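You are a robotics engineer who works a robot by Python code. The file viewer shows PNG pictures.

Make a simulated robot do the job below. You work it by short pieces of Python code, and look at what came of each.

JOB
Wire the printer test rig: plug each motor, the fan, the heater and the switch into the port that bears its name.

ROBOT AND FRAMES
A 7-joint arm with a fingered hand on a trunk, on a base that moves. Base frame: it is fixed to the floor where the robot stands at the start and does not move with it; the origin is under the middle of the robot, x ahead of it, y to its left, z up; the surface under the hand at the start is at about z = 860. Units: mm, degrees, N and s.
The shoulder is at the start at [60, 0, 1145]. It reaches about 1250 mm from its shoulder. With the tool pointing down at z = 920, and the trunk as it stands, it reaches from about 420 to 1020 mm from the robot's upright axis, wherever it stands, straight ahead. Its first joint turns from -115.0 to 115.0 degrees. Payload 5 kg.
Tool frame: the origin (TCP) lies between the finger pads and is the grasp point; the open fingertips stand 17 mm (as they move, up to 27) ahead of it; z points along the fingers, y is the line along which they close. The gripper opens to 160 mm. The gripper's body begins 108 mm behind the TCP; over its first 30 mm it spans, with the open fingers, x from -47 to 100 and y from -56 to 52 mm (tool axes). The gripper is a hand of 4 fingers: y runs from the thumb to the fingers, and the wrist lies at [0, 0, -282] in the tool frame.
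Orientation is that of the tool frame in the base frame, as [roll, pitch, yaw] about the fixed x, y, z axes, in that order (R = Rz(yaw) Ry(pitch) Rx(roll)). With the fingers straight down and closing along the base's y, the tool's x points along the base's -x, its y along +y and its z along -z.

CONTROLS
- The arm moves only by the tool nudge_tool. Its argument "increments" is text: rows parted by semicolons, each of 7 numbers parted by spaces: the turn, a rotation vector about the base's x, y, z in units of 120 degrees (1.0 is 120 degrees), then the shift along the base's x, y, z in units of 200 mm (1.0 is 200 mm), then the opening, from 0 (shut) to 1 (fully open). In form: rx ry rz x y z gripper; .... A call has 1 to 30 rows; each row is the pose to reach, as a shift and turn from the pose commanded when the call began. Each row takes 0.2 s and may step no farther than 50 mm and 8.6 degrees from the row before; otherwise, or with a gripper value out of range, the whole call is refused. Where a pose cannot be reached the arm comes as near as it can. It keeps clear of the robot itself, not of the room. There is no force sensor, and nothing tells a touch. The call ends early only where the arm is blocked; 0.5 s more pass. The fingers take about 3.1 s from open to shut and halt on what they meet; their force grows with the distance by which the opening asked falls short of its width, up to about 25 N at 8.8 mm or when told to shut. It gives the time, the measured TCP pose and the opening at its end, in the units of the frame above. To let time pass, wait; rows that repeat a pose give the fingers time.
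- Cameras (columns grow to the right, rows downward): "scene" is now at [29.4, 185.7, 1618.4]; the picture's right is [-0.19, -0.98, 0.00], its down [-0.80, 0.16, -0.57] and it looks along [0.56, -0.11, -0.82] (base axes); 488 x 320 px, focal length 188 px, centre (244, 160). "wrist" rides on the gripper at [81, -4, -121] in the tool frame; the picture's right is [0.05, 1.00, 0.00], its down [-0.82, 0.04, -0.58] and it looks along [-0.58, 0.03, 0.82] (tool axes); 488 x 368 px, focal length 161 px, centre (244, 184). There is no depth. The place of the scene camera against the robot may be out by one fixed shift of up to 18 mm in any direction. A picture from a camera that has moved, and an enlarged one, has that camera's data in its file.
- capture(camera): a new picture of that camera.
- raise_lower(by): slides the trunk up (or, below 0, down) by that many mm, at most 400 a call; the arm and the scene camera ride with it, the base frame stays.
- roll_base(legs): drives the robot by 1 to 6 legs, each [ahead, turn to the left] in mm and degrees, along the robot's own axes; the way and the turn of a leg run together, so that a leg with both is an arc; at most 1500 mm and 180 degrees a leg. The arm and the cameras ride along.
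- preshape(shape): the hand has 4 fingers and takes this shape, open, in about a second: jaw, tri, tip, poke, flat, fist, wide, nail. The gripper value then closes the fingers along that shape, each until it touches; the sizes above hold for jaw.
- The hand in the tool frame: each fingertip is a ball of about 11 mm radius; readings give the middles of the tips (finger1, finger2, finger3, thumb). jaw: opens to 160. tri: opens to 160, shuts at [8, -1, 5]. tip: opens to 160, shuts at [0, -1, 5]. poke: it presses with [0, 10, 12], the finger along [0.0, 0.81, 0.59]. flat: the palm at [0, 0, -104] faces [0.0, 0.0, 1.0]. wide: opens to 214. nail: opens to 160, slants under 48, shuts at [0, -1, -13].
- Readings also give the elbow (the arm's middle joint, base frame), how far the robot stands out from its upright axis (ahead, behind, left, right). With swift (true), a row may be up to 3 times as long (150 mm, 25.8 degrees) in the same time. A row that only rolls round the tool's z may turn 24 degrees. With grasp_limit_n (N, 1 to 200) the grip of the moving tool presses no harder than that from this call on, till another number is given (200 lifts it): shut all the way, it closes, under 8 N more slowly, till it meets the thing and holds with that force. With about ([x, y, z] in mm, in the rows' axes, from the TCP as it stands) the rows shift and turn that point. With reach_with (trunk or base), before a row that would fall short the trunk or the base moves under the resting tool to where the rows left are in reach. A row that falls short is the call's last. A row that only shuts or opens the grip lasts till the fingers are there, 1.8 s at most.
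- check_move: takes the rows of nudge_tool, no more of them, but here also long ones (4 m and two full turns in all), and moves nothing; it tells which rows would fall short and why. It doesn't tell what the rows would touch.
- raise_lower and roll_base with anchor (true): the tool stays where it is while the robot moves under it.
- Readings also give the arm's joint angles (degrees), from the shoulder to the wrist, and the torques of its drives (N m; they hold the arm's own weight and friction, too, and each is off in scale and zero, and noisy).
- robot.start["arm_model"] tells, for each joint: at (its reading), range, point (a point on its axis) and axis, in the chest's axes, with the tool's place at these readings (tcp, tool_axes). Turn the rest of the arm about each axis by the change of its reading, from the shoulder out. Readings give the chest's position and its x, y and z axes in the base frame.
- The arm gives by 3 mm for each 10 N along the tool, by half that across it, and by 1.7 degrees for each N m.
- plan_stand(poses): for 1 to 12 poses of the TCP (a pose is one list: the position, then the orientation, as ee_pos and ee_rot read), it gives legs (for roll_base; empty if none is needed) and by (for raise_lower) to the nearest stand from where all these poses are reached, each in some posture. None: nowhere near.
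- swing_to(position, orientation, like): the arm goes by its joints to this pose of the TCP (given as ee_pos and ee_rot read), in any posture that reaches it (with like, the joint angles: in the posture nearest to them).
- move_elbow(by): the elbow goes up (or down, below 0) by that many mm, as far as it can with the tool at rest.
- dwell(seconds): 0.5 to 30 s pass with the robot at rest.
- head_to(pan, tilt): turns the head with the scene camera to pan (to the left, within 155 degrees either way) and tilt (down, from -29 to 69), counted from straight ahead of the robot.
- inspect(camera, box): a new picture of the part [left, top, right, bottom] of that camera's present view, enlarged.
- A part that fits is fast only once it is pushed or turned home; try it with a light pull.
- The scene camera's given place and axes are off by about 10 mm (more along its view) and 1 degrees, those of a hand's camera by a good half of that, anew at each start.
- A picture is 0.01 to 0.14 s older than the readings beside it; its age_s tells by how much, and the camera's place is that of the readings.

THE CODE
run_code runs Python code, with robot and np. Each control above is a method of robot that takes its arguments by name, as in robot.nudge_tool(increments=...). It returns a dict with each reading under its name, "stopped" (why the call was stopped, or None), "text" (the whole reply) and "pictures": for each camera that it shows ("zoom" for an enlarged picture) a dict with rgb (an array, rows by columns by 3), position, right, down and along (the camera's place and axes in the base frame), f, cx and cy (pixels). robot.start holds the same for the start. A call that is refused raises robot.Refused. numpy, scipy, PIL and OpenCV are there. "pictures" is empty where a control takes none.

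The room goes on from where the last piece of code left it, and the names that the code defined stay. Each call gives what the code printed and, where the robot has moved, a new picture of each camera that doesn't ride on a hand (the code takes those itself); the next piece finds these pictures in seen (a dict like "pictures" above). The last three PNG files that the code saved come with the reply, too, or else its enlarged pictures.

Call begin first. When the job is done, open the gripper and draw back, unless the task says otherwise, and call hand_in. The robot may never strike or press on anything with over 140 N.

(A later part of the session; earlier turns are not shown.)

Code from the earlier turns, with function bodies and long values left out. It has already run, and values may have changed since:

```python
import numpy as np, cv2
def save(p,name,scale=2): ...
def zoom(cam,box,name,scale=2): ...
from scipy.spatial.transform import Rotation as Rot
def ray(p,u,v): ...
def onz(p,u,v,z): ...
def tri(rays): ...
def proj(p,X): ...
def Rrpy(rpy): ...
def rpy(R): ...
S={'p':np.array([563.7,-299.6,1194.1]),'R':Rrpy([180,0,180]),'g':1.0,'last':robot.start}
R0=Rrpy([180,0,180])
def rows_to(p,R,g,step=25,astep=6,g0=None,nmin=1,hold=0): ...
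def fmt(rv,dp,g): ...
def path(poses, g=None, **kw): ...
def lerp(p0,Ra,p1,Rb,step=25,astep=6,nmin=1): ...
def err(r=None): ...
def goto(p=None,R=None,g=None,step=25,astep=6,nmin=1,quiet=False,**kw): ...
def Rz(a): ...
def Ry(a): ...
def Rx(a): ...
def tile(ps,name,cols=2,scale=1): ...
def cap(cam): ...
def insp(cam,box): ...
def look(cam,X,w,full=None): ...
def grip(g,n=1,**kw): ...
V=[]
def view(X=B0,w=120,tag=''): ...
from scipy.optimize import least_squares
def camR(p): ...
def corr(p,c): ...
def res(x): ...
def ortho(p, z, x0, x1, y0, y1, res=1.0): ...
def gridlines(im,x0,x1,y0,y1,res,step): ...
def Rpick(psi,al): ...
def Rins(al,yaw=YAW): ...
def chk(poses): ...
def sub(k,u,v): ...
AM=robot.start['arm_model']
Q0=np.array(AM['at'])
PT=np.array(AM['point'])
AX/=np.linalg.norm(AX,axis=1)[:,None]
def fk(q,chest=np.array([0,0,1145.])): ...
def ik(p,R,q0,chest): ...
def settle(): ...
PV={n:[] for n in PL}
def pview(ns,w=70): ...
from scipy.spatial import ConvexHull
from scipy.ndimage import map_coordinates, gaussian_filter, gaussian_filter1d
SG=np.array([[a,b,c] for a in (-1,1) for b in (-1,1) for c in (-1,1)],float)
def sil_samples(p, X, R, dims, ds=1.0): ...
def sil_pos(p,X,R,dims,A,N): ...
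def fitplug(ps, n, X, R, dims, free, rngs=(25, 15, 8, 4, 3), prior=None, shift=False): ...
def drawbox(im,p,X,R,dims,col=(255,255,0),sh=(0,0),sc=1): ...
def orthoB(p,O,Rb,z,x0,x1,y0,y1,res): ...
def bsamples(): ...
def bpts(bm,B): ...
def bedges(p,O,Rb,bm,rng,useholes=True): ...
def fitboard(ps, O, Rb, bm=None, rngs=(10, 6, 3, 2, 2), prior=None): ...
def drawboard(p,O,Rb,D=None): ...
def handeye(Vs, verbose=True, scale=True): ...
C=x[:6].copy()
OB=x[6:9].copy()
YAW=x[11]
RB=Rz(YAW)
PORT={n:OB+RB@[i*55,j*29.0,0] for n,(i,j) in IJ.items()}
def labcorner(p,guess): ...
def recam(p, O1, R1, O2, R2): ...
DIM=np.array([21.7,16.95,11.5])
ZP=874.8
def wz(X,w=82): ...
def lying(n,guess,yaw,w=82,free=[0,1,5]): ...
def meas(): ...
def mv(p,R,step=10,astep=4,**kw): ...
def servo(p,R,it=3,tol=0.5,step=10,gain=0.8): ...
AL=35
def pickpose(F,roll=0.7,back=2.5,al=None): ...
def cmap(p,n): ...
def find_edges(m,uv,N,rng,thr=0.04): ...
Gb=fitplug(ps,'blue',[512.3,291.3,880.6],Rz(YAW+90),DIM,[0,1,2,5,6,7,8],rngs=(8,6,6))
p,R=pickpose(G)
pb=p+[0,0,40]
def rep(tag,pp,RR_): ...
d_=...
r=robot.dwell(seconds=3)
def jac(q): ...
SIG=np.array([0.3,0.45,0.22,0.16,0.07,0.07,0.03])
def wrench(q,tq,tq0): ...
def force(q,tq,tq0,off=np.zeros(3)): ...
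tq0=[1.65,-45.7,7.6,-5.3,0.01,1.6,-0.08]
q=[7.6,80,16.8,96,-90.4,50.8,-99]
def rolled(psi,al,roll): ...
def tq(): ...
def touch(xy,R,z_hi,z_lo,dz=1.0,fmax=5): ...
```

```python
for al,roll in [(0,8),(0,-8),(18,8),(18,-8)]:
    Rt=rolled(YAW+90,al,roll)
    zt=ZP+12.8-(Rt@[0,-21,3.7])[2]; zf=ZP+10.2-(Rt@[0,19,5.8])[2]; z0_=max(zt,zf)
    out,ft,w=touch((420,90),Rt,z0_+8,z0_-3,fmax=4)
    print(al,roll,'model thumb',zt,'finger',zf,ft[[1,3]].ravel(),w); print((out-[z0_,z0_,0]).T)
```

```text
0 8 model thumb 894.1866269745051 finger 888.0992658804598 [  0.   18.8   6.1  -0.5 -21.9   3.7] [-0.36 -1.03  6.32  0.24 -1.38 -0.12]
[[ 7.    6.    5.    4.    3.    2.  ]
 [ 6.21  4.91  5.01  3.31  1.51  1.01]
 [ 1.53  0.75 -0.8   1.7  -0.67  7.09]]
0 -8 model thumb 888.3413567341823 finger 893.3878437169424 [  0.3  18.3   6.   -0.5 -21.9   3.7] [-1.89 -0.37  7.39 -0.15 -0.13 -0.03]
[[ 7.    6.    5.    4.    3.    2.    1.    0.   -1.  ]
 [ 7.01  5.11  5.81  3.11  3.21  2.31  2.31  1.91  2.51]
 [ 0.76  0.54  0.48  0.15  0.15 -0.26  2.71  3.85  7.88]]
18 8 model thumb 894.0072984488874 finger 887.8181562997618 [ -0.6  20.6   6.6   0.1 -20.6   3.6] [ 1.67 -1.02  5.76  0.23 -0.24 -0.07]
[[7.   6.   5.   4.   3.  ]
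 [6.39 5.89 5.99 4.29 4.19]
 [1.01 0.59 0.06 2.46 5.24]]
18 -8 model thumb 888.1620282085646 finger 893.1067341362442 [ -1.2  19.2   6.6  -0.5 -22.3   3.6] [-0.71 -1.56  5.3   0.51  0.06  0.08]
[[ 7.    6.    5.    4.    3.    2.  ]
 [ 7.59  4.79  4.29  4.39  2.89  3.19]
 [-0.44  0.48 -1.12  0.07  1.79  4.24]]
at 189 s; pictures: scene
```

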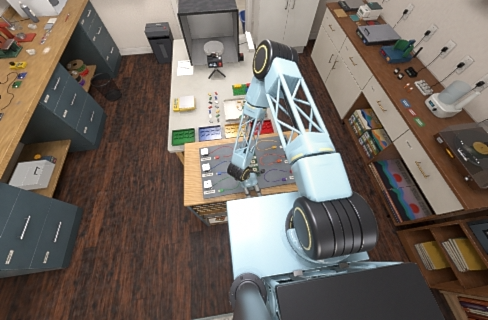

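```python
mv([480,150,1100],Rpick(YAW+30,0),step=25,astep=6)
mv([520,250,1200],Rpick(0,0),step=25,astep=6)
print(S['last']['joint angles'])
Rv=Rx(50)@Rz(0)@R0
for P_,R_ in [([450,400,1600],Rz(40)@Ry(-70)@R0),([400,400,1700],Rx(70)@R0),([450,350,1700],Rx(70)@Rz(-90)@R0)]:
    chk([([600,300,1400],R0),(P_,R_)])
```

```text
[15.5, 54.6, 54.7, 124.3, -72.7, 44.6, -0.3]
would fall short: row 2 (row 2: joint 4 at its end (1 is at the shoulder); short by 27.0 mm and 8.0 degrees; the last pose is in reach with the trunk moved by -50.0 mm; with reach_with the robot looks for a place from which the rows are in reach)
fingertips at the last pose, as now bent (base frame): [[353.0, 480.0, 1575.0], [441.0, 418.0, 1597.0], [366.0, 493.0, 1632.0], [466.0, 386.0, 1597.0]]
every row is in reach
fingertips at the last pose, as now bent (base frame): [[369.0, 430.0, 1819.0], [399.0, 412.0, 1714.0], [429.0, 428.0, 1820.0], [399.0, 396.0, 1677.0]]
every row is in reach
fingertips at the last pose, as now bent (base frame): [[572.0, 348.0, 1731.0], [468.0, 356.0, 1697.0], [573.0, 326.0, 1676.0], [427.0, 354.0, 1697.0]]
at 193 s; pictures: scene
```

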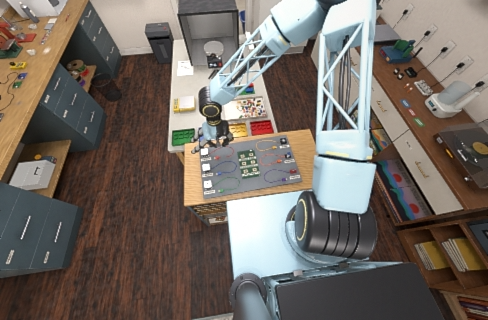

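```python
grip(0.2,2)
mv([600,300,1400],R0,step=40,astep=7); mv([400,420,1700],Rx(70)@R0,step=40,astep=7)
robot.head_to(pan=32,tilt=34)
ims=[]
for rr in [0,45,-45]:
    Rt=Rx(70)@R0@Rz(rr); mv([400,420,1700],Rt,step=40,astep=7); settle()
    z=look('scene',meas()[0],50); ims.append((255*(z['rgb']/255.)**0.6).astype(np.uint8)); print(Rt.T@z['along'],S['last']['joint angles'])
tile(ims,'a.png',cols=2,scale=1.6)
```

```text
gap 31.7 [[29.6, 122.9, -13.0], [0.1, 26.7, 6.7], [-30.2, 123.6, -15.2], [-0.3, -29.0, 4.5]]
[-0.7  -0.38  0.6 ] [52.9, 56.8, 116.1, 133.9, -36.6, 14.0, -13.5]
[-0.76  0.23  0.6 ] [55.2, 52.7, 114.6, 133.9, -14.7, 11.8, 10.3]
[-0.23 -0.76  0.6 ] [48.9, 64.0, 117.7, 134.0, -57.5, 19.8, -40.1]
at 207 s; pictures: scene, a.png
```

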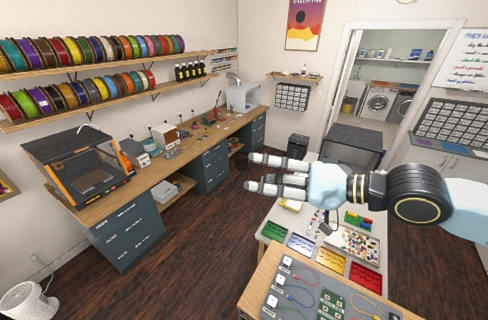

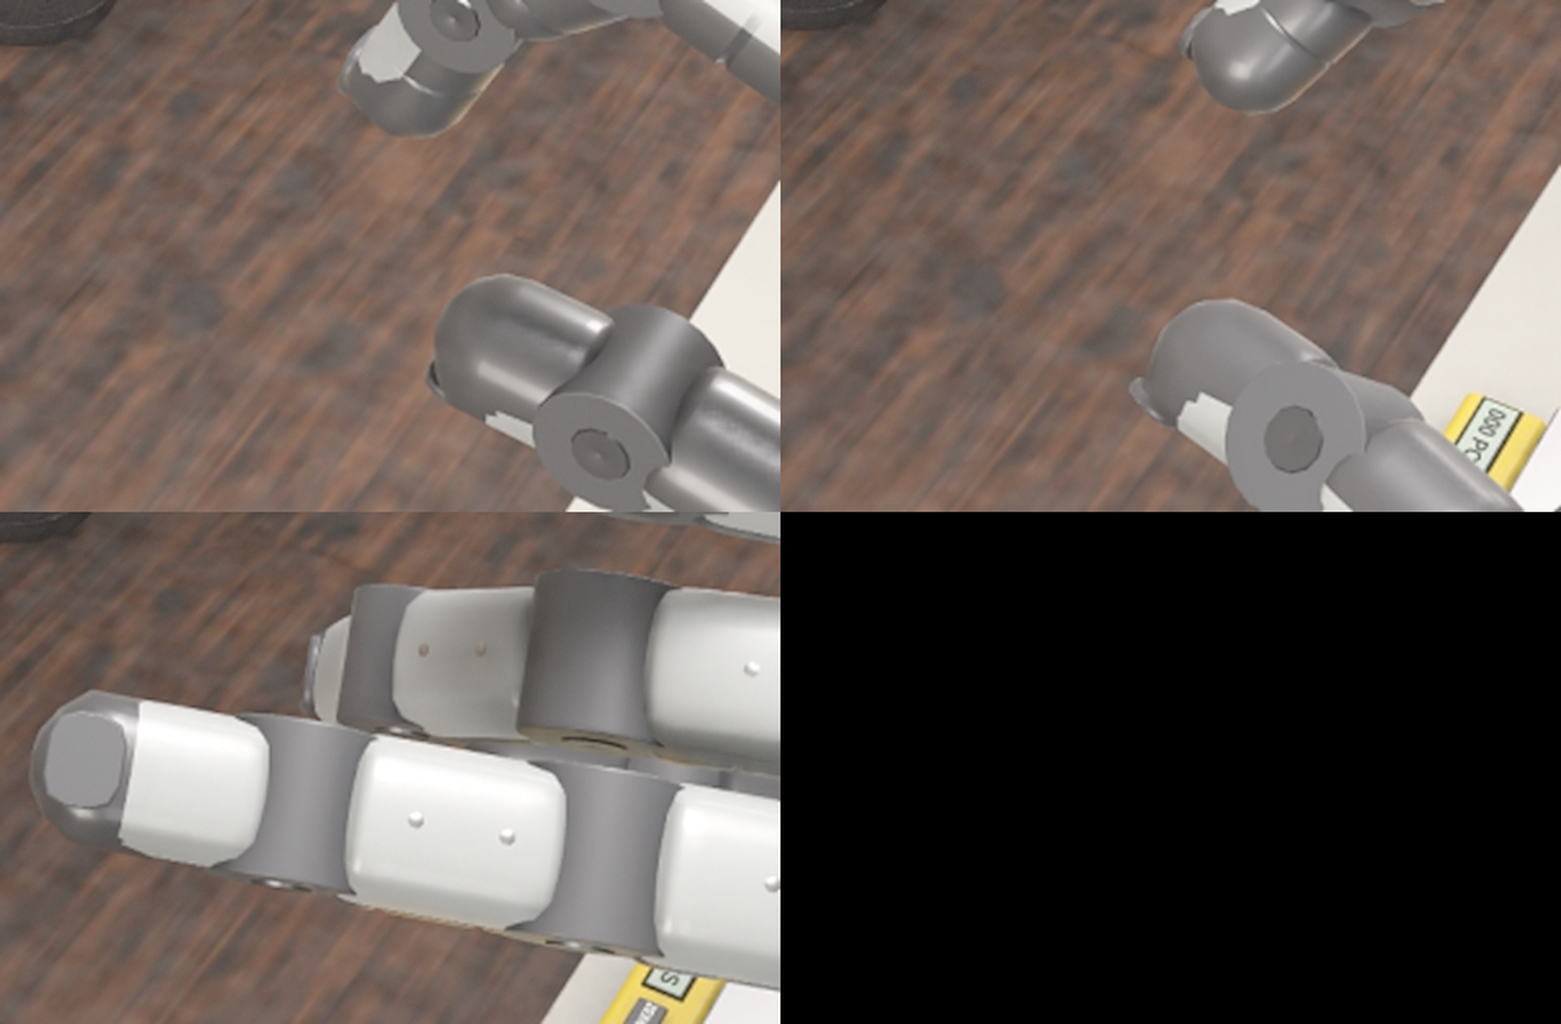

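```python
def swing(p,R,like):
    r=robot.swing_to(position=[float(x) for x in p],orientation=[float(x) for x in rpy(R)],like=[float(x) for x in like])
    S['p']=np.array(p,float);S['R']=R;S['last']=r; print('swing',r['stopped'],r['ee_pos'],r['ee_rot'],r['joint angles']); return r
robot.head_to(pan=-8,tilt=62)
mv([600,300,1400],R0,step=40,astep=7)
swing([640,-60,1150],Rpick(YAW+90,35),[8,55,15,120,-85,50,-100])
S['dp']=np.zeros(3);S['dr']=np.zeros(3)
grip(0.22,2)
mv([651,-88,925],Rpick(YAW+96,35),step=25); settle(); rep('hover',np.array([651,-88,925]),Rpick(YAW+96,35))
F,z,f,im=lying('yellow',[651.8,-93.5,ZP+5.75],-84)
tile([im,f],'a.png',cols=2,scale=1.6)
```

```text
swing None [640.4, -59.7, 1149.6] [-179.8, -35.1, -87.6] [4.9, 53.2, 18.1, 113.3, -75.2, 51.7, -107.7]
gap 34.1 [[29.6, 122.9, -13.0], [-0.1, 28.3, 6.7], [-30.2, 123.6, -15.2], [-0.1, -29.3, 4.0]]
hover e [ 0.3 -0.5 -0.3] er [-0.28 -0.12 -0.32] tq [1.79, -45.97, 5.13, -5.03, -0.06, 1.5, -0.03]
yellow [651.41 -93.69 880.55] [  0.     0.   -83.85] [21.7  16.95 11.5 ] rms 0.15 87
at 219 s; pictures: scene, a.png
```

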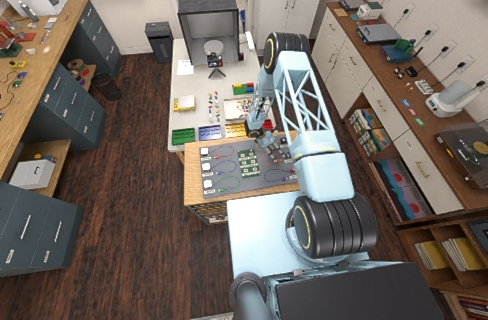

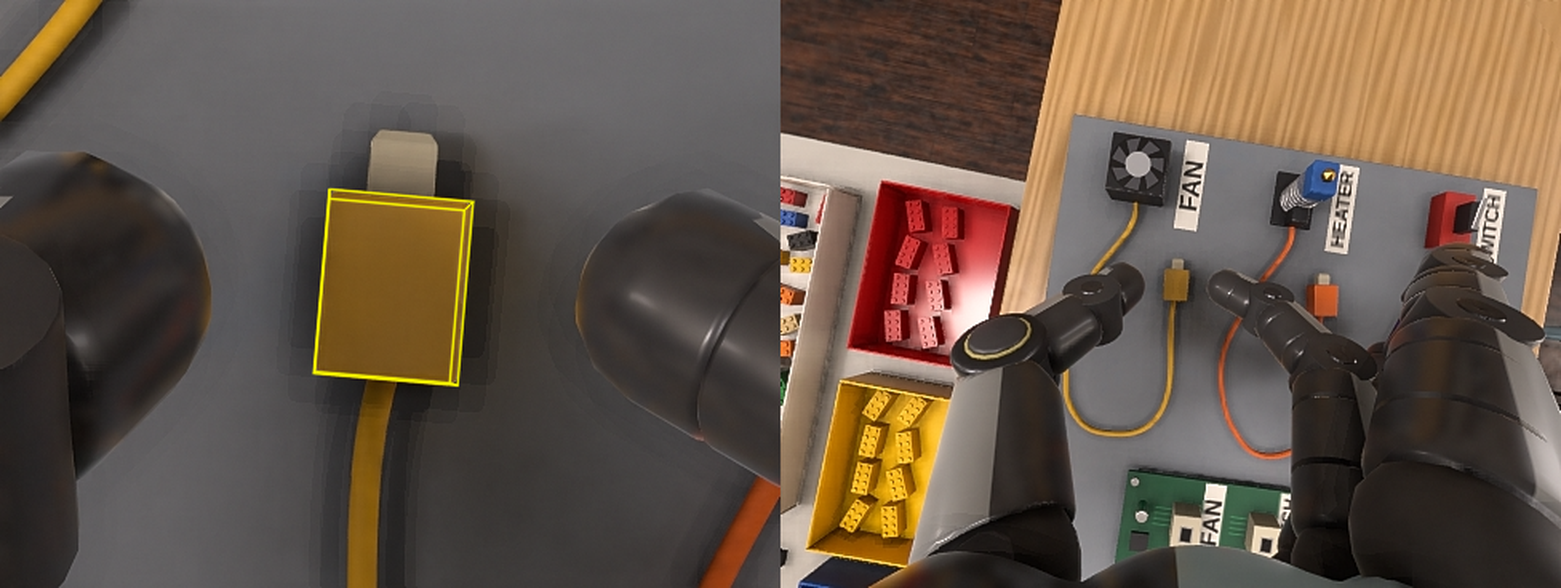

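```python
def pickpose(F,roll=0.0,back=2.5,al=None):
    al=al or AL
    t,w,n=F['R'].T; psi=rpy(F['R'])[2]-180
    R=rolled(psi,al,roll)
    p=F['X']-t*back-R@[0,0.3,4.75]
    p[2]=ZP+12.8+4.1-(R@[0,-21,3.7])[2]
    return p,R
def intool(z,X,R_):
    # pose in the tool frame through the fixed camera mount
    Rc=camR(z); return TC_p+TC_R@(Rc.T@(X-z['position'])),TC_R@Rc.T@R_
L=[]
for v in V[6:]:
    Rt=Rrpy(v['ee_rot']); pc=corr(v['z'],C); L.append((Rt.T@(pc['position']-v['ee_pos']),Rot.from_matrix(Rt.T@camR(pc)).as_rotvec()))
TC_p=np.mean([l[0] for l in L],0); TC_R=Rot.from_rotvec(np.mean([l[1] for l in L],0)).as_matrix(); print(TC_p,np.std([l[0] for l in L],0))
p,R=pickpose(F)
mv(p+[0,0,6],R,step=8)
F,z,f,im=lying('yellow',F['X'],-84); rep('+6',p+[0,0,6],R)
Xt,Rt=intool(z,F['X'],F['R']); print('plug in tool',Xt)
p,R=pickpose(F)
mv(p+[0,0,4],R); grip(0.15,2); settle(); t0=tq()
for dz in np.arange(2,-3,-0.7):
    mv(p+[0,0,dz],R); Fz=force(S['last']['joint angles'],tq(),t0); print(round(dz,1),meas()[0]-p,Fz)
    if Fz[2]>2.5: break
z0,f0=wz(F['X'])
r=grip(0.05,2,grasp_limit_n=200); r=settle(); print(meas()[0]-p,r['finger_gap'],force(S['last']['joint angles'],tq(),t0),r['fingertips'])
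z1,f1=wz(F['X'])
tile([z0,z1],'a.png',cols=2,scale=1.6)
```

```text
[  79.97   -5.16 -115.49] [1.1  0.76 0.41]
yellow [651.75 -93.47 880.55] [  0.     0.   -83.72] [21.7  16.95 11.5 ] rms 0.39 100
+6 e [ 0.55 -0.64  1.07] er [ 0.32 -0.13  0.06] tq [1.71, -45.79, 5.16, -5.26, -0.07, 1.54, -0.06]
plug in tool [-7.22  2.01 20.91]
gap 25.0 [[30.0, 120.3, -11.7], [-0.3, 21.9, 5.7], [-31.0, 125.7, -15.1], [-0.3, -24.6, 4.0]]
2.0 [ 0.32 -1.16  2.67] [-0.04 -0.1  -0.03]
1.3 [ 0.32 -1.06  2.47] [ 0.17 -0.14 -0.34]
0.6 [0.82 1.14 0.07] [ 0.29 -0.83 -1.19]
-0.1 [ 0.42 -1.06  0.07] [ 0.27 -0.33 -0.11]
-0.8 [-0.08  0.94  1.07] [ 0.27 -0.46  2.36]
-1.5 [-0.18  0.94  1.17] [ 0.27 -0.58  1.86]
-2.2 [0.32 1.24 1.17] [ 0.55 -0.46  7.69]
gap 13.0 [[30.1, 105.2, 0.3], [0.1, 14.3, 5.2], [-30.4, 114.8, -7.0], [0.3, -19.2, 4.0]]
[0.42 0.44 0.07] 12.5 [-0.86 -0.04  7.6 ] [[30.1, 100.7, 3.7], [0.1, 14.3, 5.2], [-30.3, 114.2, -5.9], [0.3, -19.2, 4.0]]
at 229 s; pictures: scene, a.png
```

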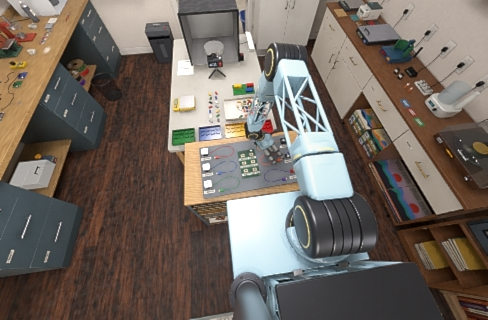

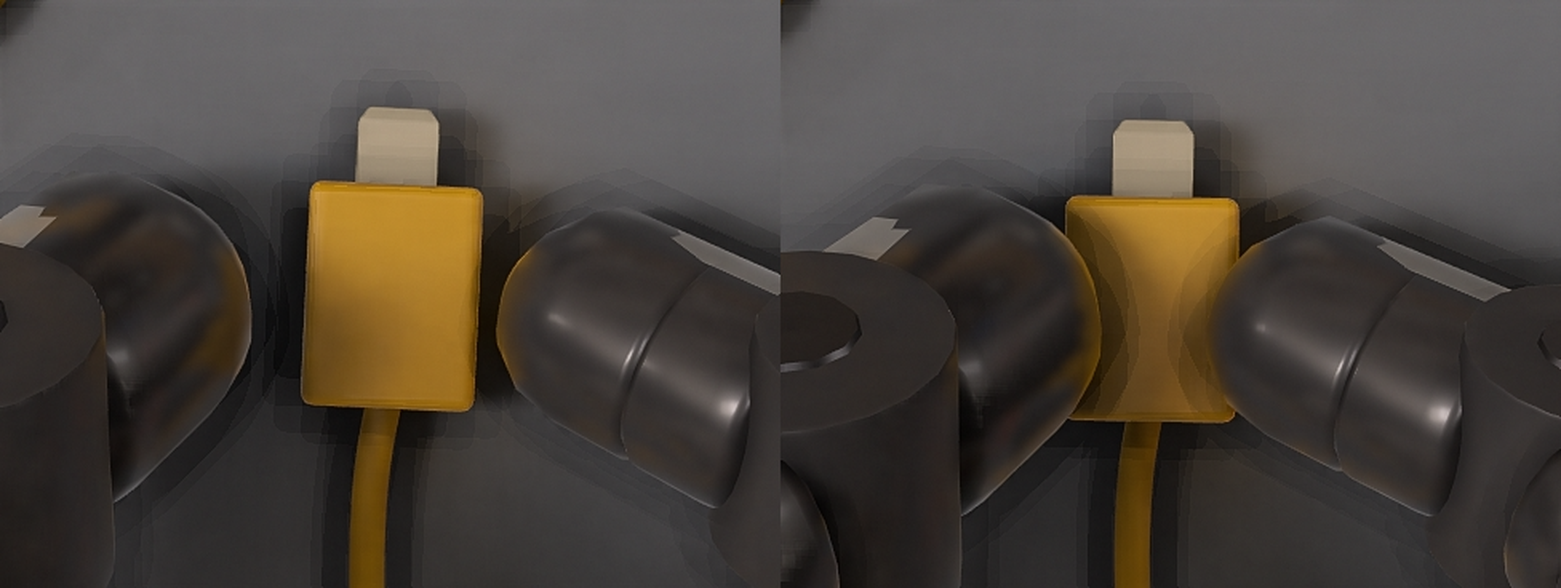

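```python
Xl=F['X'].copy()
def held(n,Xt,Rt,w=82,free=[0,1,2,3,4,5],rngs=(25,15,8,4,3),prior=None):
    pm,Rm=meas()
    z,f=wz(pm+Rm@Xt,w)
    Rc=camR(z); X=z['position']+Rc@(TC_R.T@(Xt-TC_p)); R_=Rc@TC_R.T@Rt
    G=fitplug([z],n,X,R_,DIM,free,rngs=rngs,prior=prior)
    G['Xt'],G['Rt']=intool(z,G['X'],G['R'])
    im=z['rgb'].copy(); drawbox(im,z,G['X'],G['R'],G['dims'])
    print(n,'in tool',G['Xt'],'rel rot(t,w,n)',Rot.from_matrix(RT0.T@G['Rt']).as_rotvec(degrees=True),'rms',round(G['rms'],2),G['n'])
    return G,z,f,im
RT0=(Ry(AL)@R0).T@Rz(180)
G0=fitplug([z1],'yellow',F['X'],F['R'],DIM,[0,1,5],rngs=(25,15,8,4,3)); Xt0,Rt0=intool(z1,G0['X'],G0['R']); print(Xt0,Rot.from_matrix(RT0.T@Rt0).as_rotvec(degrees=True))
ims=[]
for dz in (4,12,30):
    mv(p+[0,0,dz],R,step=3); r=settle(); print(dz,r['finger_gap'],r['fingertips'],force(S['last']['joint angles'],tq(),t0))
    G,z,f,im=held('yellow',Xt0,Rt0); ims.append(im)
tile(ims+[f],'a.png',cols=2,scale=1.6)
save(look('scene',meas()[0],60),'b.png')
```

```text
[-3.97  0.2  15.3 ] [ 0.68 -0.48  3.42]
4 6.0 [[30.3, 111.1, -4.5], [0.5, 11.1, 5.1], [-29.8, 112.2, -4.6], [0.2, -13.2, 2.8]] [-0.73 -0.07  6.38]
yellow in tool [-7.15  0.2  19.62] rel rot(t,w,n) [ 2.35 11.86  5.32] rms 0.29 38
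12 7.4 [[29.5, 124.8, -15.9], [0.6, 13.7, 5.8], [-29.6, 123.7, -14.5], [-0.1, -18.0, 4.2]] [-0.12 -0.07  0.16]
yellow in tool [  85.85  -16.19 -120.36] rel rot(t,w,n) [  -4.65 -105.23   16.12] rms 0.17 20
30 7.4 [[29.5, 124.8, -15.9], [0.6, 13.7, 5.8], [-29.6, 123.7, -14.5], [-0.1, -18.0, 4.2]] [-0.12 -0.05  0.23]
yellow in tool [-24.06   0.81  45.51] rel rot(t,w,n) [ -2.99 -13.47   2.37] rms 0.17 47
at 234 s; pictures: scene, a.png, b.png
```

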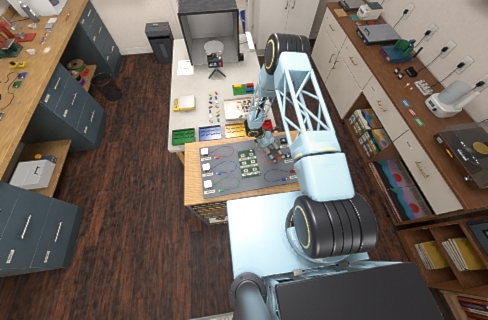

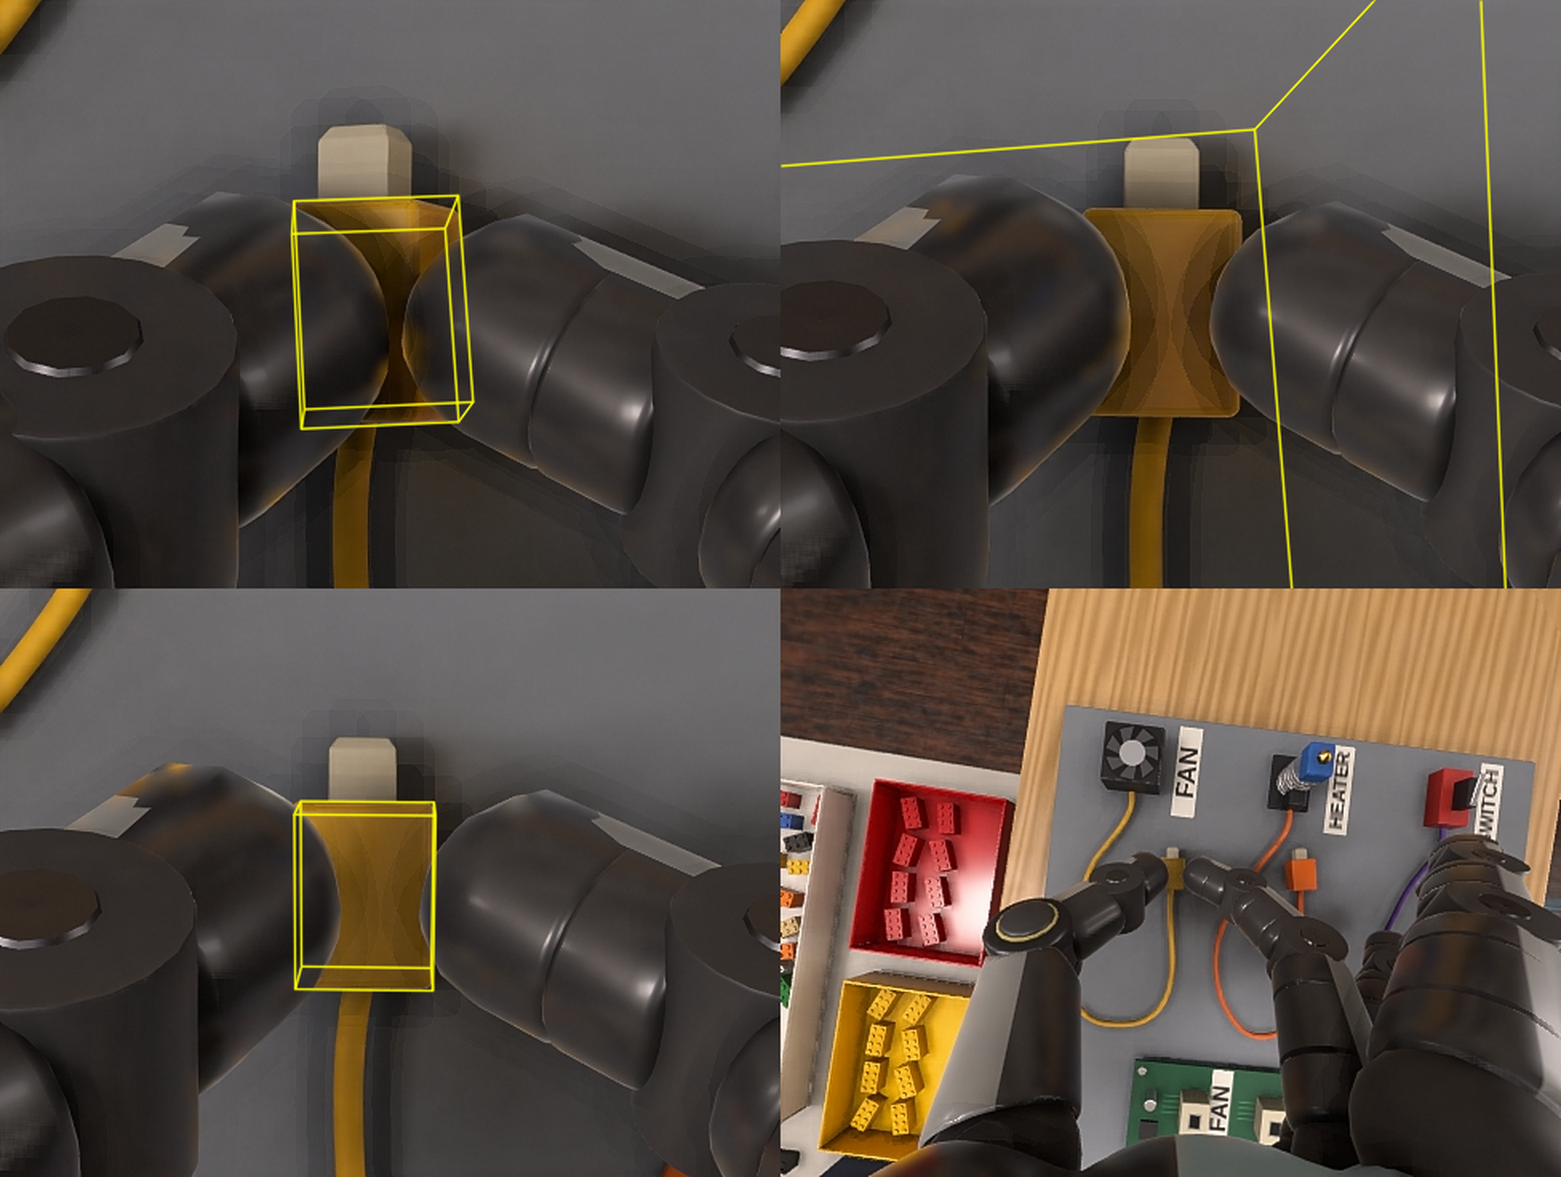

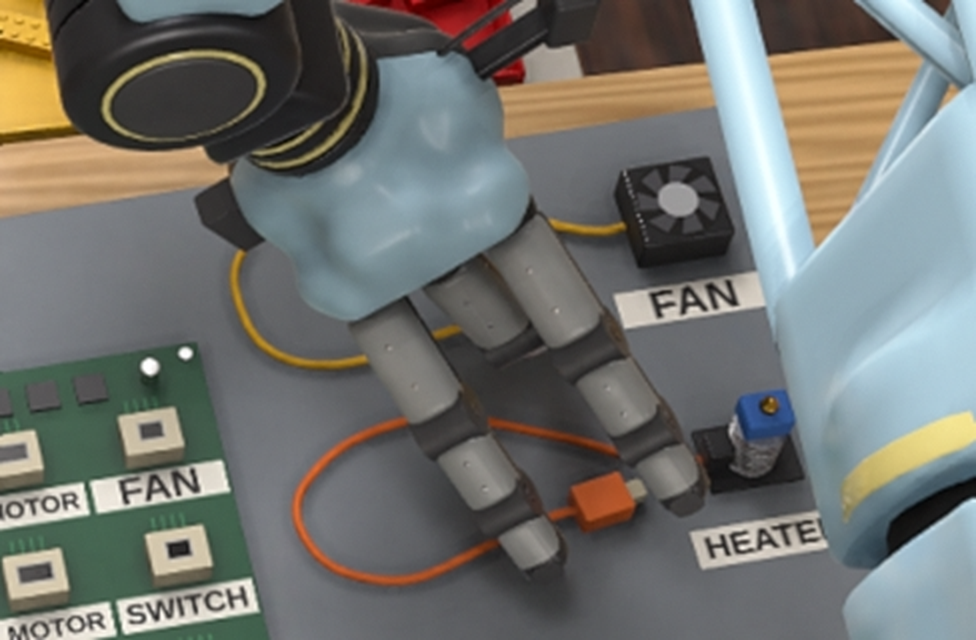

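```python
grip(0.22,2)
def vpose(F,back=0.0,roll=0.0,zc=18.6):
    t,w,n=F['R'].T; psi=rpy(F['R'])[2]-180
    R=rolled(psi,0,roll); p=F['X']-t*back-R@[0,0.3,0]; p[2]=ZP+zc
    return p,R
p,R=vpose(F); mv(p+[0,0,30],R,step=10,astep=5)
F,z,f,im=lying('yellow',F['X'],-84)
p,R=vpose(F); mv(p+[0,0,7],R,step=8)
F,z,f,im=lying('yellow',F['X'],rpy(F['R'])[2]); rep('+7',p+[0,0,7],R)
Xt,Rt=intool(z,F['X'],F['R']); print('plug in tool',Xt)
p,R=vpose(F); p=p+R@[Xt[0]*0.7,(Xt[1]-0.3)*0.7,0]
mv(p+[0,0,4],R); grip(0.15,2); settle(); t0=tq()
for dz in np.arange(2,-4,-0.6):
    mv(p+[0,0,dz],R); Fz=force(S['last']['joint angles'],tq(),t0); print(round(dz,1),meas()[0]-p,Fz,wrench(S['last']['joint angles'],tq(),t0)[3:])
    if Fz[2]>3: break
z0,f0=wz(F['X'])
r=grip(0.0,1,grasp_limit_n=5); print(r['t'],force(S['last']['joint angles'],tq(),t0))
z1,f1=wz(F['X'])
ims=[z0,z1]
r=mv(p+[0,0,10],R,step=5); print(r['t'],r['finger_gap'],r['fingertips'],force(S['last']['joint angles'],tq(),t0)); ims.append(wz(F['X']+[0,0,10])[0])
r=robot.dwell(seconds=2); print(r['t'],r['finger_gap'],r['fingertips']); ims.append(wz(F['X']+[0,0,10])[0])
tile(ims,'a.png',cols=2,scale=1.6)
```

```text
gap 34.3 [[29.5, 124.8, -15.9], [0.4, 29.0, 6.0], [-29.6, 123.7, -14.5], [-0.4, -30.3, 4.2]]
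yellow [653.11 -92.53 880.55] [  0.     0.   -81.92] [21.7  16.95 11.5 ] rms 0.45 86
yellow [653.68 -91.84 880.55] [  0.     0.   -81.83] [21.7  16.95 11.5 ] rms 0.29 93
+7 e [ 0.3  -0.21  0.9 ] er [-0.11  0.09 -0.08] tq [1.67, -45.9, 10.62, -5.28, 0.05, 0.28, 0.02]
plug in tool [ 0.61  0.44 22.33]
gap 23.4 [[29.8, 124.3, -13.9], [-0.2, 22.1, 6.0], [-29.6, 123.7, -14.5], [0.2, -24.3, 4.2]]
2.0 [-1.64  0.83  2.1 ] [-0.28  0.15  0.24] [0.2  0.39 0.03]
1.4 [-1.64 -0.37  1.6 ] [-0.39  0.24  0.36] [0.19 0.34 0.03]
0.8 [-1.54 -0.37  1.6 ] [-0.03  0.26 -0.16] [-0.13 -0.76 -0.02]
0.2 [-0.04  1.33  0.5 ] [ 0.16  0.41 -0.55] [-0.13  0.28 -0.  ]
-0.4 [0.06 1.13 0.4 ] [-0.58  0.05  4.54] [-0.16 -0.25 -0.05]
gap 13.1 [[30.6, 123.9, -14.6], [0.2, 16.7, 6.8], [-30.8, 125.1, -15.0], [0.2, -19.6, 4.0]]
244.4 [-0.06 -0.03  2.53]
245.5 13.7 [[29.7, 107.1, -0.3], [-0.2, 16.2, 6.1], [-30.3, 102.7, -0.5], [0.2, -19.6, 4.0]] [-0.24  0.09 -0.15]
247.5 13.7 [[30.0, 105.7, -0.1], [-0.2, 16.2, 6.1], [-30.0, 99.9, 1.9], [0.2, -19.6, 4.0]]
at 248 s; pictures: scene, a.png
```

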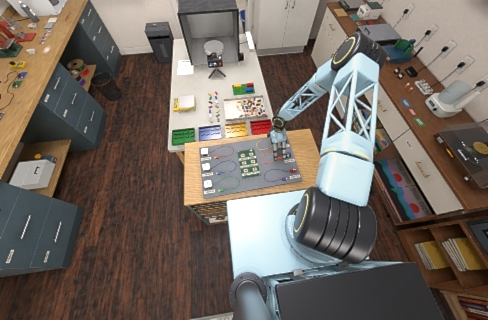

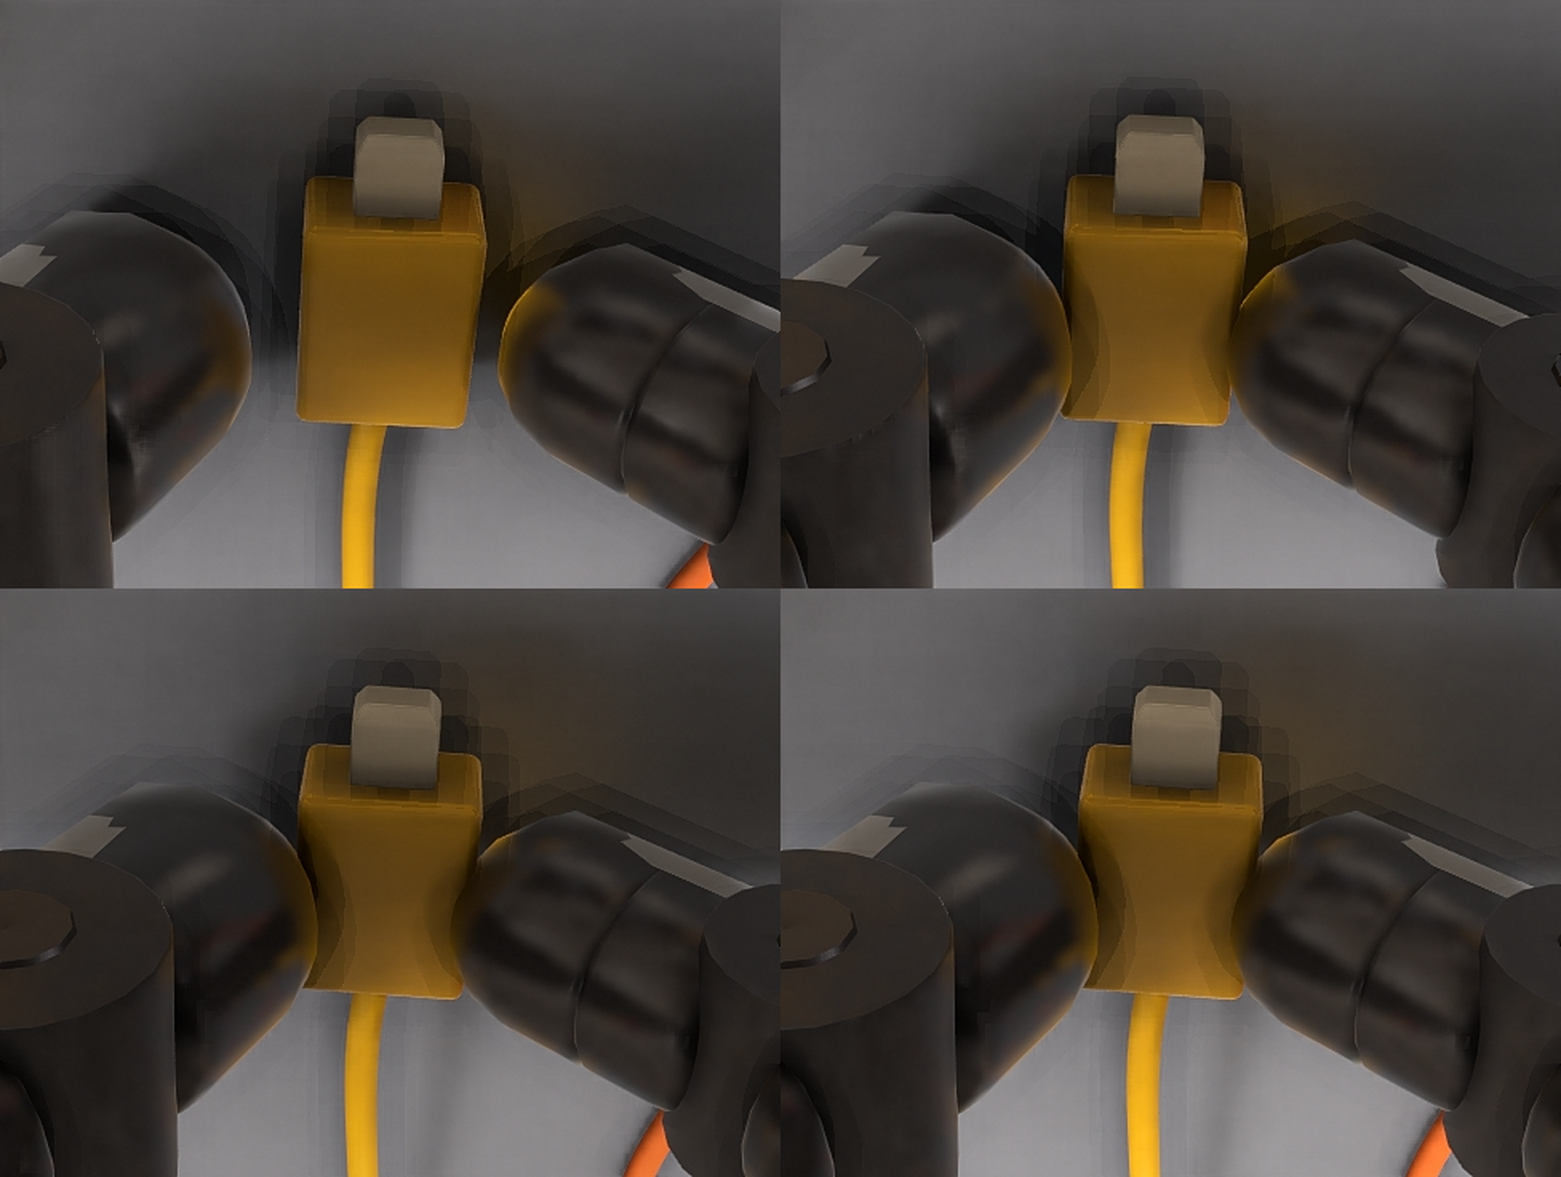

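```python
mv(p+[0,0,4],R,step=3); ims=[wz(F['X']+[0,0,4])[0]]
for gap in (8,12):
    r=grip(gap/160,1); 
    for k in range(2):
        r=robot.dwell(seconds=1.5); S['last']=r; print(gap,r['finger_gap'],r['fingertips'])
    ims.append(wz(F['X']+[0,0,4])[0])
tile(ims,'a.png',cols=3,scale=1.1)
```

```text
gap 13.7 [[30.0, 105.7, -0.1], [-0.2, 16.2, 6.1], [-30.0, 99.9, 1.9], [0.2, -19.6, 4.0]]
8 13.7 [[30.0, 105.7, -0.1], [-0.2, 16.2, 6.1], [-30.0, 99.9, 1.9], [0.2, -19.6, 4.0]]
8 13.7 [[30.0, 105.7, -0.1], [-0.2, 16.2, 6.1], [-30.0, 99.9, 1.9], [0.2, -19.6, 4.0]]
gap 13.7 [[30.0, 105.7, -0.1], [-0.2, 16.2, 6.1], [-30.0, 99.9, 1.9], [0.2, -19.6, 4.0]]
12 13.7 [[30.0, 105.7, -0.1], [-0.2, 16.2, 6.1], [-30.0, 99.9, 1.9], [0.2, -19.6, 4.0]]
12 13.7 [[30.0, 105.7, -0.1], [-0.2, 16.2, 6.1], [-30.0, 99.9, 1.9], [0.2, -19.6, 4.0]]
at 255 s; pictures: scene, a.png
```

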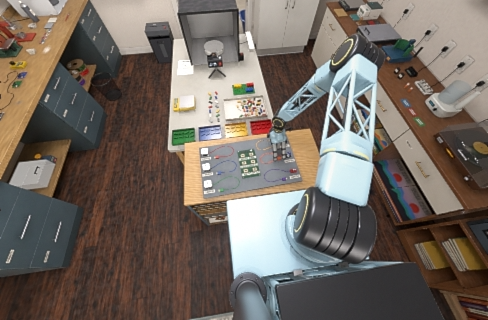

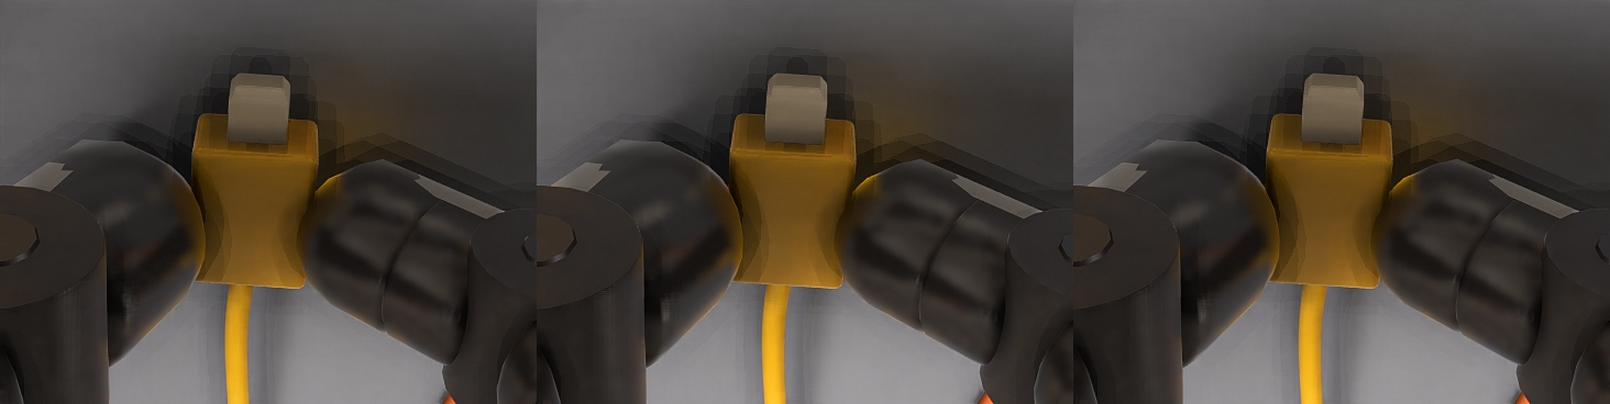

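```python
TIP=dict(Lt=8.,Ht=6.,c=0.8,cl=1.6,WM=12.,WS=8.)
WIDE={'blue','red','green'}
def tipverts(n,T=None):
    T=T or TIP; W=T['WM'] if n in WIDE else T['WS']; L0=DIM[0]/2
    return np.array([[t,a*(W/2-c),b*(T['Ht']/2-c)] for t,c in ((L0,0),(L0+T['Lt']-T['cl'],0),(L0+T['Lt'],T['c'])) for a in (-1,1) for b in (-1,1)])
def tip_samples(p,n,X,R):
    Vv=tipverts(n); uv=proj(p,X+Vv@R.T); hv=ConvexHull(uv).vertices
    bh=ConvexHull(proj(p,X+(SG*DIM/2)@R.T)); A=[];N=[]
    for i,j in zip(hv,np.roll(hv,-1)):
        e=uv[j]-uv[i]; l=np.linalg.norm(e)
        if l<5 or (i<4 and j<4): continue
        nrm=np.array([e[1],-e[0]])/l; k=max(1,int(l/3))
        for s_ in (np.arange(k)+0.5)/k:
            q=uv[i]+e*s_
            if (bh.equations[:,:2]@q+bh.equations[:,2]).max()<4: continue
            a=np.zeros(12);a[i]=1-s_;a[j]=s_; A.append(a);N.append(nrm)
    return np.array(A).reshape(-1,12),np.array(N).reshape(-1,2)
def tip_edges(p,uv,N,rng):
    im=p['rgb'].astype(float); ts=np.arange(-rng-4,rng+4.01,0.5)
    Q=uv[:,None,:]+N[:,None,:]*ts[None,:,None]-0.5
    ch=np.array([map_coordinates(im[...,c_],[Q[...,1],Q[...,0]],order=1,mode='nearest') for c_ in range(3)])
    g=np.linalg.norm(gaussian_filter1d(ch,1.8,axis=2,order=1),axis=0)*2
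    R_,G_,B_=np.roll(ch,6,2)+1e-3
    beige=(B_/R_>0.55)&(B_/R_<0.89)&(G_/R_>0.78)&(G_/R_<1.02)&(R_>35)
    gg=np.where(beige,g,0); i=gg[:,8:-8].argmax(1)+8; ii=np.arange(len(uv))
    y0,y1,y2=g[ii,i-1],g[ii,i],g[ii,i+1]; dd=np.clip(0.5*(y0-y2)/(y0-2*y1+y2-1e-9),-1,1)
    ok=(gg[ii,i]>5)&(y1>=y0)&(y1>=y2)
    return uv+N*(ts[i]+dd*0.5)[:,None],ok
def finger_mask(p,uv,margin=1.0):
    # True where a pixel is hidden by (or near) the pinching tips
    ft=np.array(p.get('tips',S['last']['fingertips'])); Rc=camR(p); hid=np.zeros(len(uv),bool)
    d=np.c_[(uv-[p['cx'],p['cy']])/p['f'],np.ones(len(uv))]; d/=np.linalg.norm(d,axis=1)[:,None]
    for c0,r_,dirn in ((ft[1],10.3,np.array([0,0.75,-0.66])),(ft[3],13.0,np.array([0,-0.62,-0.78]))):
        for s_ in (0,6,12,20):
            c_=TC_R.T@(c0+dirn*s_-TC_p); hid|=np.linalg.norm(np.cross(d,c_),axis=1)<r_+margin
    return hid
def fitplug2(ps,n,X,R,free=(0,1,2,3,4,5),rngs=(20,12,6,4,3),prior=None,mask=True,usetip=True,tipfit=False):
    ms=[cmap(p,n) for p in ps]; X=np.array(X,float); free=list(free); T=dict(TIP); tk=['Lt','Ht','c','WM' if n in WIDE else 'WS'] if tipfit else []
    for rng in rngs:
        D=[]
        for p,m in zip(ps,ms):
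            A,N=sil_samples(p,X,R,DIM); uv=sil_pos(p,X,R,DIM,A,N); E,ok=find_edges(m,uv,N,rng)
            if mask: ok&=~finger_mask(p,E)
            th=ConvexHull(proj(p,X+tipverts(n)@R.T))
            if (p['position']-X)@R[:,0]>DIM[0]/2: ok&=(uv@th.equations[:,:2].T+th.equations[:,2]).max(1)>4
            A2,N2=tip_samples(p,n,X,R)
            if len(A2) and usetip:
                uv2=proj(p,X+A2@tipverts(n,T)@R.T); E2,ok2=tip_edges(p,uv2,N2,rng)
                if mask: ok2&=~finger_mask(p,E2)
            else: E2,ok2=np.zeros((len(A2),2)),np.zeros(len(A2),bool)
            D.append((A[ok],N[ok],E[ok],A2[ok2],N2[ok2],E2[ok2]))
        def un(x):
            v=np.zeros(6);v[free]=x[:len(free)]; T2=dict(T)
            for k,d_ in zip(tk,x[len(free):]): T2[k]+=d_
            return X+R@v[:3],R@Rot.from_rotvec(v[3:6],degrees=True).as_matrix(),T2
        def fe(x):
            X2,R2,T2=un(x); o=[]
            for p,(A,N,E,A2,N2,E2) in zip(ps,D):
                o.append(((sil_pos(p,X2,R2,DIM,A,N)-E)*N).sum(1)); o.append(((proj(p,X2+A2@tipverts(n,T2)@R2.T)-E2)*N2).sum(1))
            return np.concatenate(o)
        x=np.zeros(len(free)+len(tk)); sc=max(0.6,rng/6)
        for it in range(4):
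            e=fe(x); w=1/np.sqrt(1+(e/(sc*(3 if it==0 else 1)))**2)
            def f(x):
                o=[fe(x)*w,0.01*x]
                if prior is not None: o.append(prior(*un(x)[:2]))
                return np.concatenate(o)
            s=least_squares(f,x,max_nfev=8); x=s.x
        e=fe(x); X,R,T=un(x)
    return dict(X=X,R=R,dims=DIM,T=T,rms=np.median(np.abs(e))*1.48,n=len(e),D=D)
def drawplug(p,n,X,R,D=None,sc=2):
    im=cv2.resize(p['rgb'],None,fx=sc,fy=sc,interpolation=cv2.INTER_CUBIC); drawbox(im,p,X,R,DIM,col=(0,255,255),sc=sc)
    uv=proj(p,X+tipverts(n)@R.T)*sc-0.5
    for i,j in [(k,k+4) for k in range(8)]+[(8,9),(9,11),(11,10),(10,8)]:
        cv2.line(im,tuple((uv[i]*16).astype(int)),tuple((uv[j]*16).astype(int)),(0,255,255),1,cv2.LINE_AA,4)
    if D is not None:
        for u,v in np.r_[D[2],D[5]]*sc-0.5: cv2.circle(im,(int(u*16),int(v*16)),24,(255,0,255),-1,cv2.LINE_AA,4)
    return im
DIM=np.array([21.72,16.87,11.5])
ps=[recam(corr(p_,C),v['fb']['O'],v['fb']['R'],OB,RB) for p_,v in zip(PV['blue'],V[7:])]
ps2=[]
for p_ in ps:
    g_=fitplug([p_],'blue',Gb['X'],Gb['R'],DIM,[0,1,2,5],rngs=(8,4,3)); ps2.append(recam(p_,g_['X'],g_['R'],Gb['X'],Gb['R']))
Gt=fitplug2(ps2,'blue',Gb['X'],Gb['R'],free=[0,1,2,5],mask=False,tipfit=True,rngs=(8,5,3,3)); print(Gt['T'],Gt['rms'],Gt['n'])
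TIP.update(Gt['T']); TIP['WS']=TIP['WM']-4
Gy=fitplug2([z0],'yellow',F['X'],F['R'],free=[0,1,2,3,4,5],mask=False,rngs=(20,8,5,3,3)); print(Gy['X'],rpy(Gy['R']),Gy['rms'])
tile([drawplug(ps2[4],'blue',Gt['X'],Gt['R'],Gt['D'][4]),drawplug(z0,'yellow',Gy['X'],Gy['R'],Gy['D'][0])],'a.png',cols=2,scale=0.85)
```

```text
{'Lt': np.float64(8.011487627734024), 'Ht': np.float64(5.788420238563357), 'c': np.float64(0.9302057841815964), 'cl': 1.6, 'WM': np.float64(11.882254938638532), 'WS': 8.0} 0.17859636585710595 773
[653.99 -91.15 881.04] [  0.34   0.3  -81.81] 0.3058127628068199
at 255 s; pictures: a.png
```

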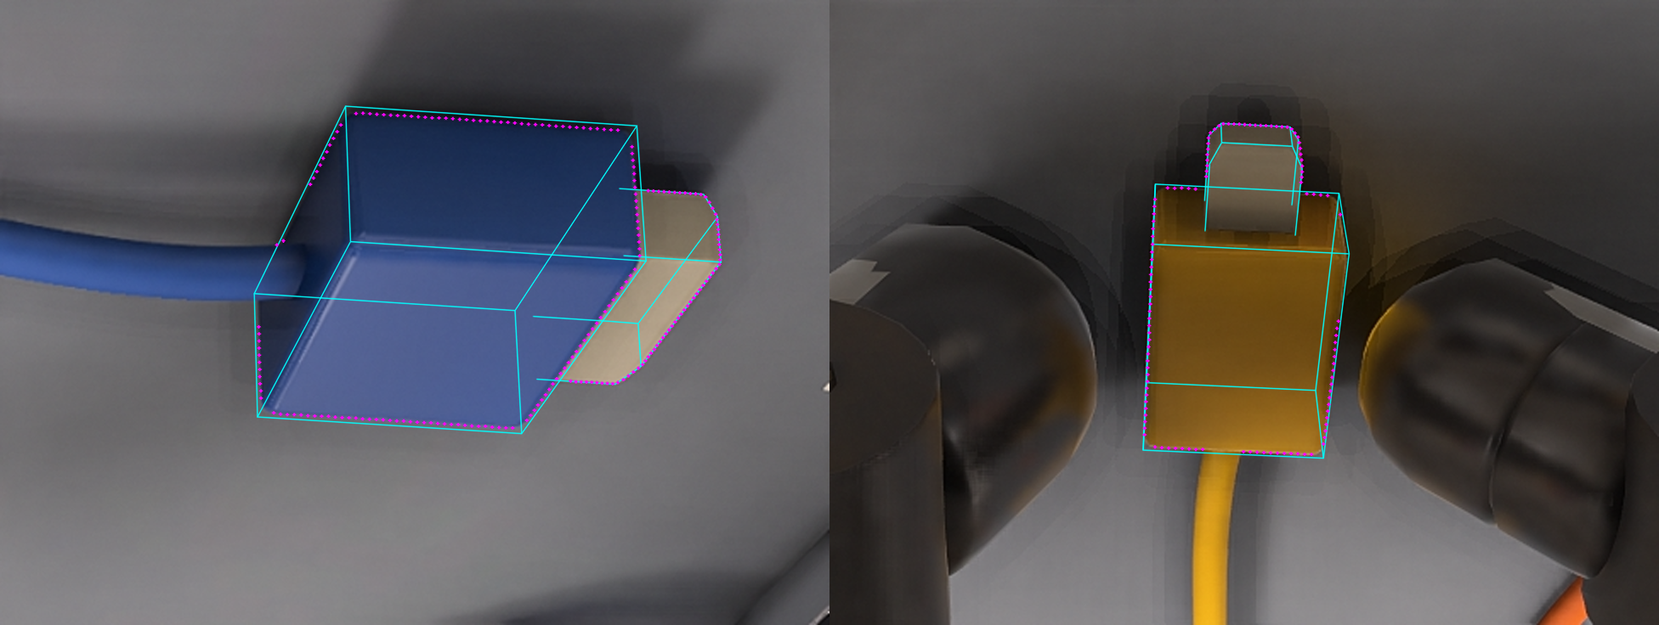

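```python
H={}
def Rrel(al): return (Ry(al)@R0).T@Rz(180)
def gstate(Xt,Rt):
    ft=np.array(S['last']['fingertips'])
    al=np.degrees(np.arctan2(Rt[2,0],Rt[0,0]))
    e=Rot.from_matrix(Rrel(al).T@Rt).as_rotvec(degrees=True)
    fc=Rt.T@(np.array([0,ft[1][1],5.8])-Xt); tc=Rt.T@(np.array([0,ft[3][1],3.8])-Xt)
    return 'alpha %.1f roll %.1f skew %.1f | finger(t,w,n) %s thumb %s gap %.1f'%(al,e[0],e[2],fc.round(1),tc.round(1),S['last']['finger_gap'])
def held(n=None,dal=(0,),w=82,rngs=(20,12,6,4,3),prior=None,usetip=True,free=(0,1,2,3,4,5)):
    n=n or H['n']; pm,Rm=meas()
    z,f=wz(pm+Rm@(H['Xt']+H['Rt'][:,0]*4),w); z['tips']=S['last']['fingertips']; Rc=camR(z); best=None
    for da in dal:
        Q=Ry(-da); pc=np.array([0,0,4.8]); Xt=pc+Q@(H['Xt']-pc); Rt=Q@H['Rt']
        X=z['position']+Rc@(TC_R.T@(Xt-TC_p)); R_=Rc@TC_R.T@Rt
        pr=prior or (lambda X2,R2:np.r_[0.3*(X2-X),0.1*Rot.from_matrix(R2@R_.T).as_rotvec(degrees=True)])
        G=fitplug2([z],n,X,R_,rngs=rngs,prior=pr,usetip=usetip,free=free); G['score']=G['n']/(G['rms']+0.3)
        if best is None or G['score']>best['score']: best=G
    G=best; G['Xt'],G['Rt']=intool(z,G['X'],G['R']); G['z']=z; G['f']=f
    G['im']=drawplug(z,n,G['X'],G['R'],G['D'][0])
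    print(gstate(G['Xt'],G['Rt']),'rms %.2f n %d'%(G['rms'],G['n']))
    return G
def accept(G): H['Xt'],H['Rt']=G['Xt'],G['Rt']
H['n']='yellow'; H['Xt'],H['Rt']=intool(z0,Gy['X'],Gy['R'])
G=held(); accept(G); ims=[G['im']]
pm,Rm=meas()
mv(p+[0,0,45],R,step=8)
mv([630,-30,940],Rpick(YAW+55,0),step=10,astep=5)
mv([612,50,935],Rpick(YAW+10,0),step=10,astep=5)
mv([*PORT['FAN'][:2],925],Rpick(YAW,0),step=10,astep=5); settle()
G=held(); accept(G); ims+=[G['im']]
print(S['last']['fingertips'],S['last']['joint angles'])
tile(ims,'a.png',cols=2,scale=0.8); save(G['f'],'b.png'); save(look('scene',[600,20,900],82),'c.png')
```

```text
alpha -0.5 roll -2.1 skew 0.1 | finger(t,w,n) [ -2.  -15.9   6.1] thumb [-1.9 19.8  9.4] gap 13.7 rms 0.18 n 78
alpha 1.2 roll -1.9 skew -0.1 | finger(t,w,n) [ -1.4 -15.9   7.3] thumb [-1.5 19.8 10.5] gap 13.7 rms 0.41 n 83
[[29.7, 105.1, 0.5], [-0.2, 16.2, 6.1], [-30.0, 99.9, 1.9], [0.2, -19.6, 4.0]] [-3.7, 70.3, 4.0, 106.2, -47.4, 5.1, -40.5]
at 263 s; pictures: scene, a.png, b.png, c.png
```

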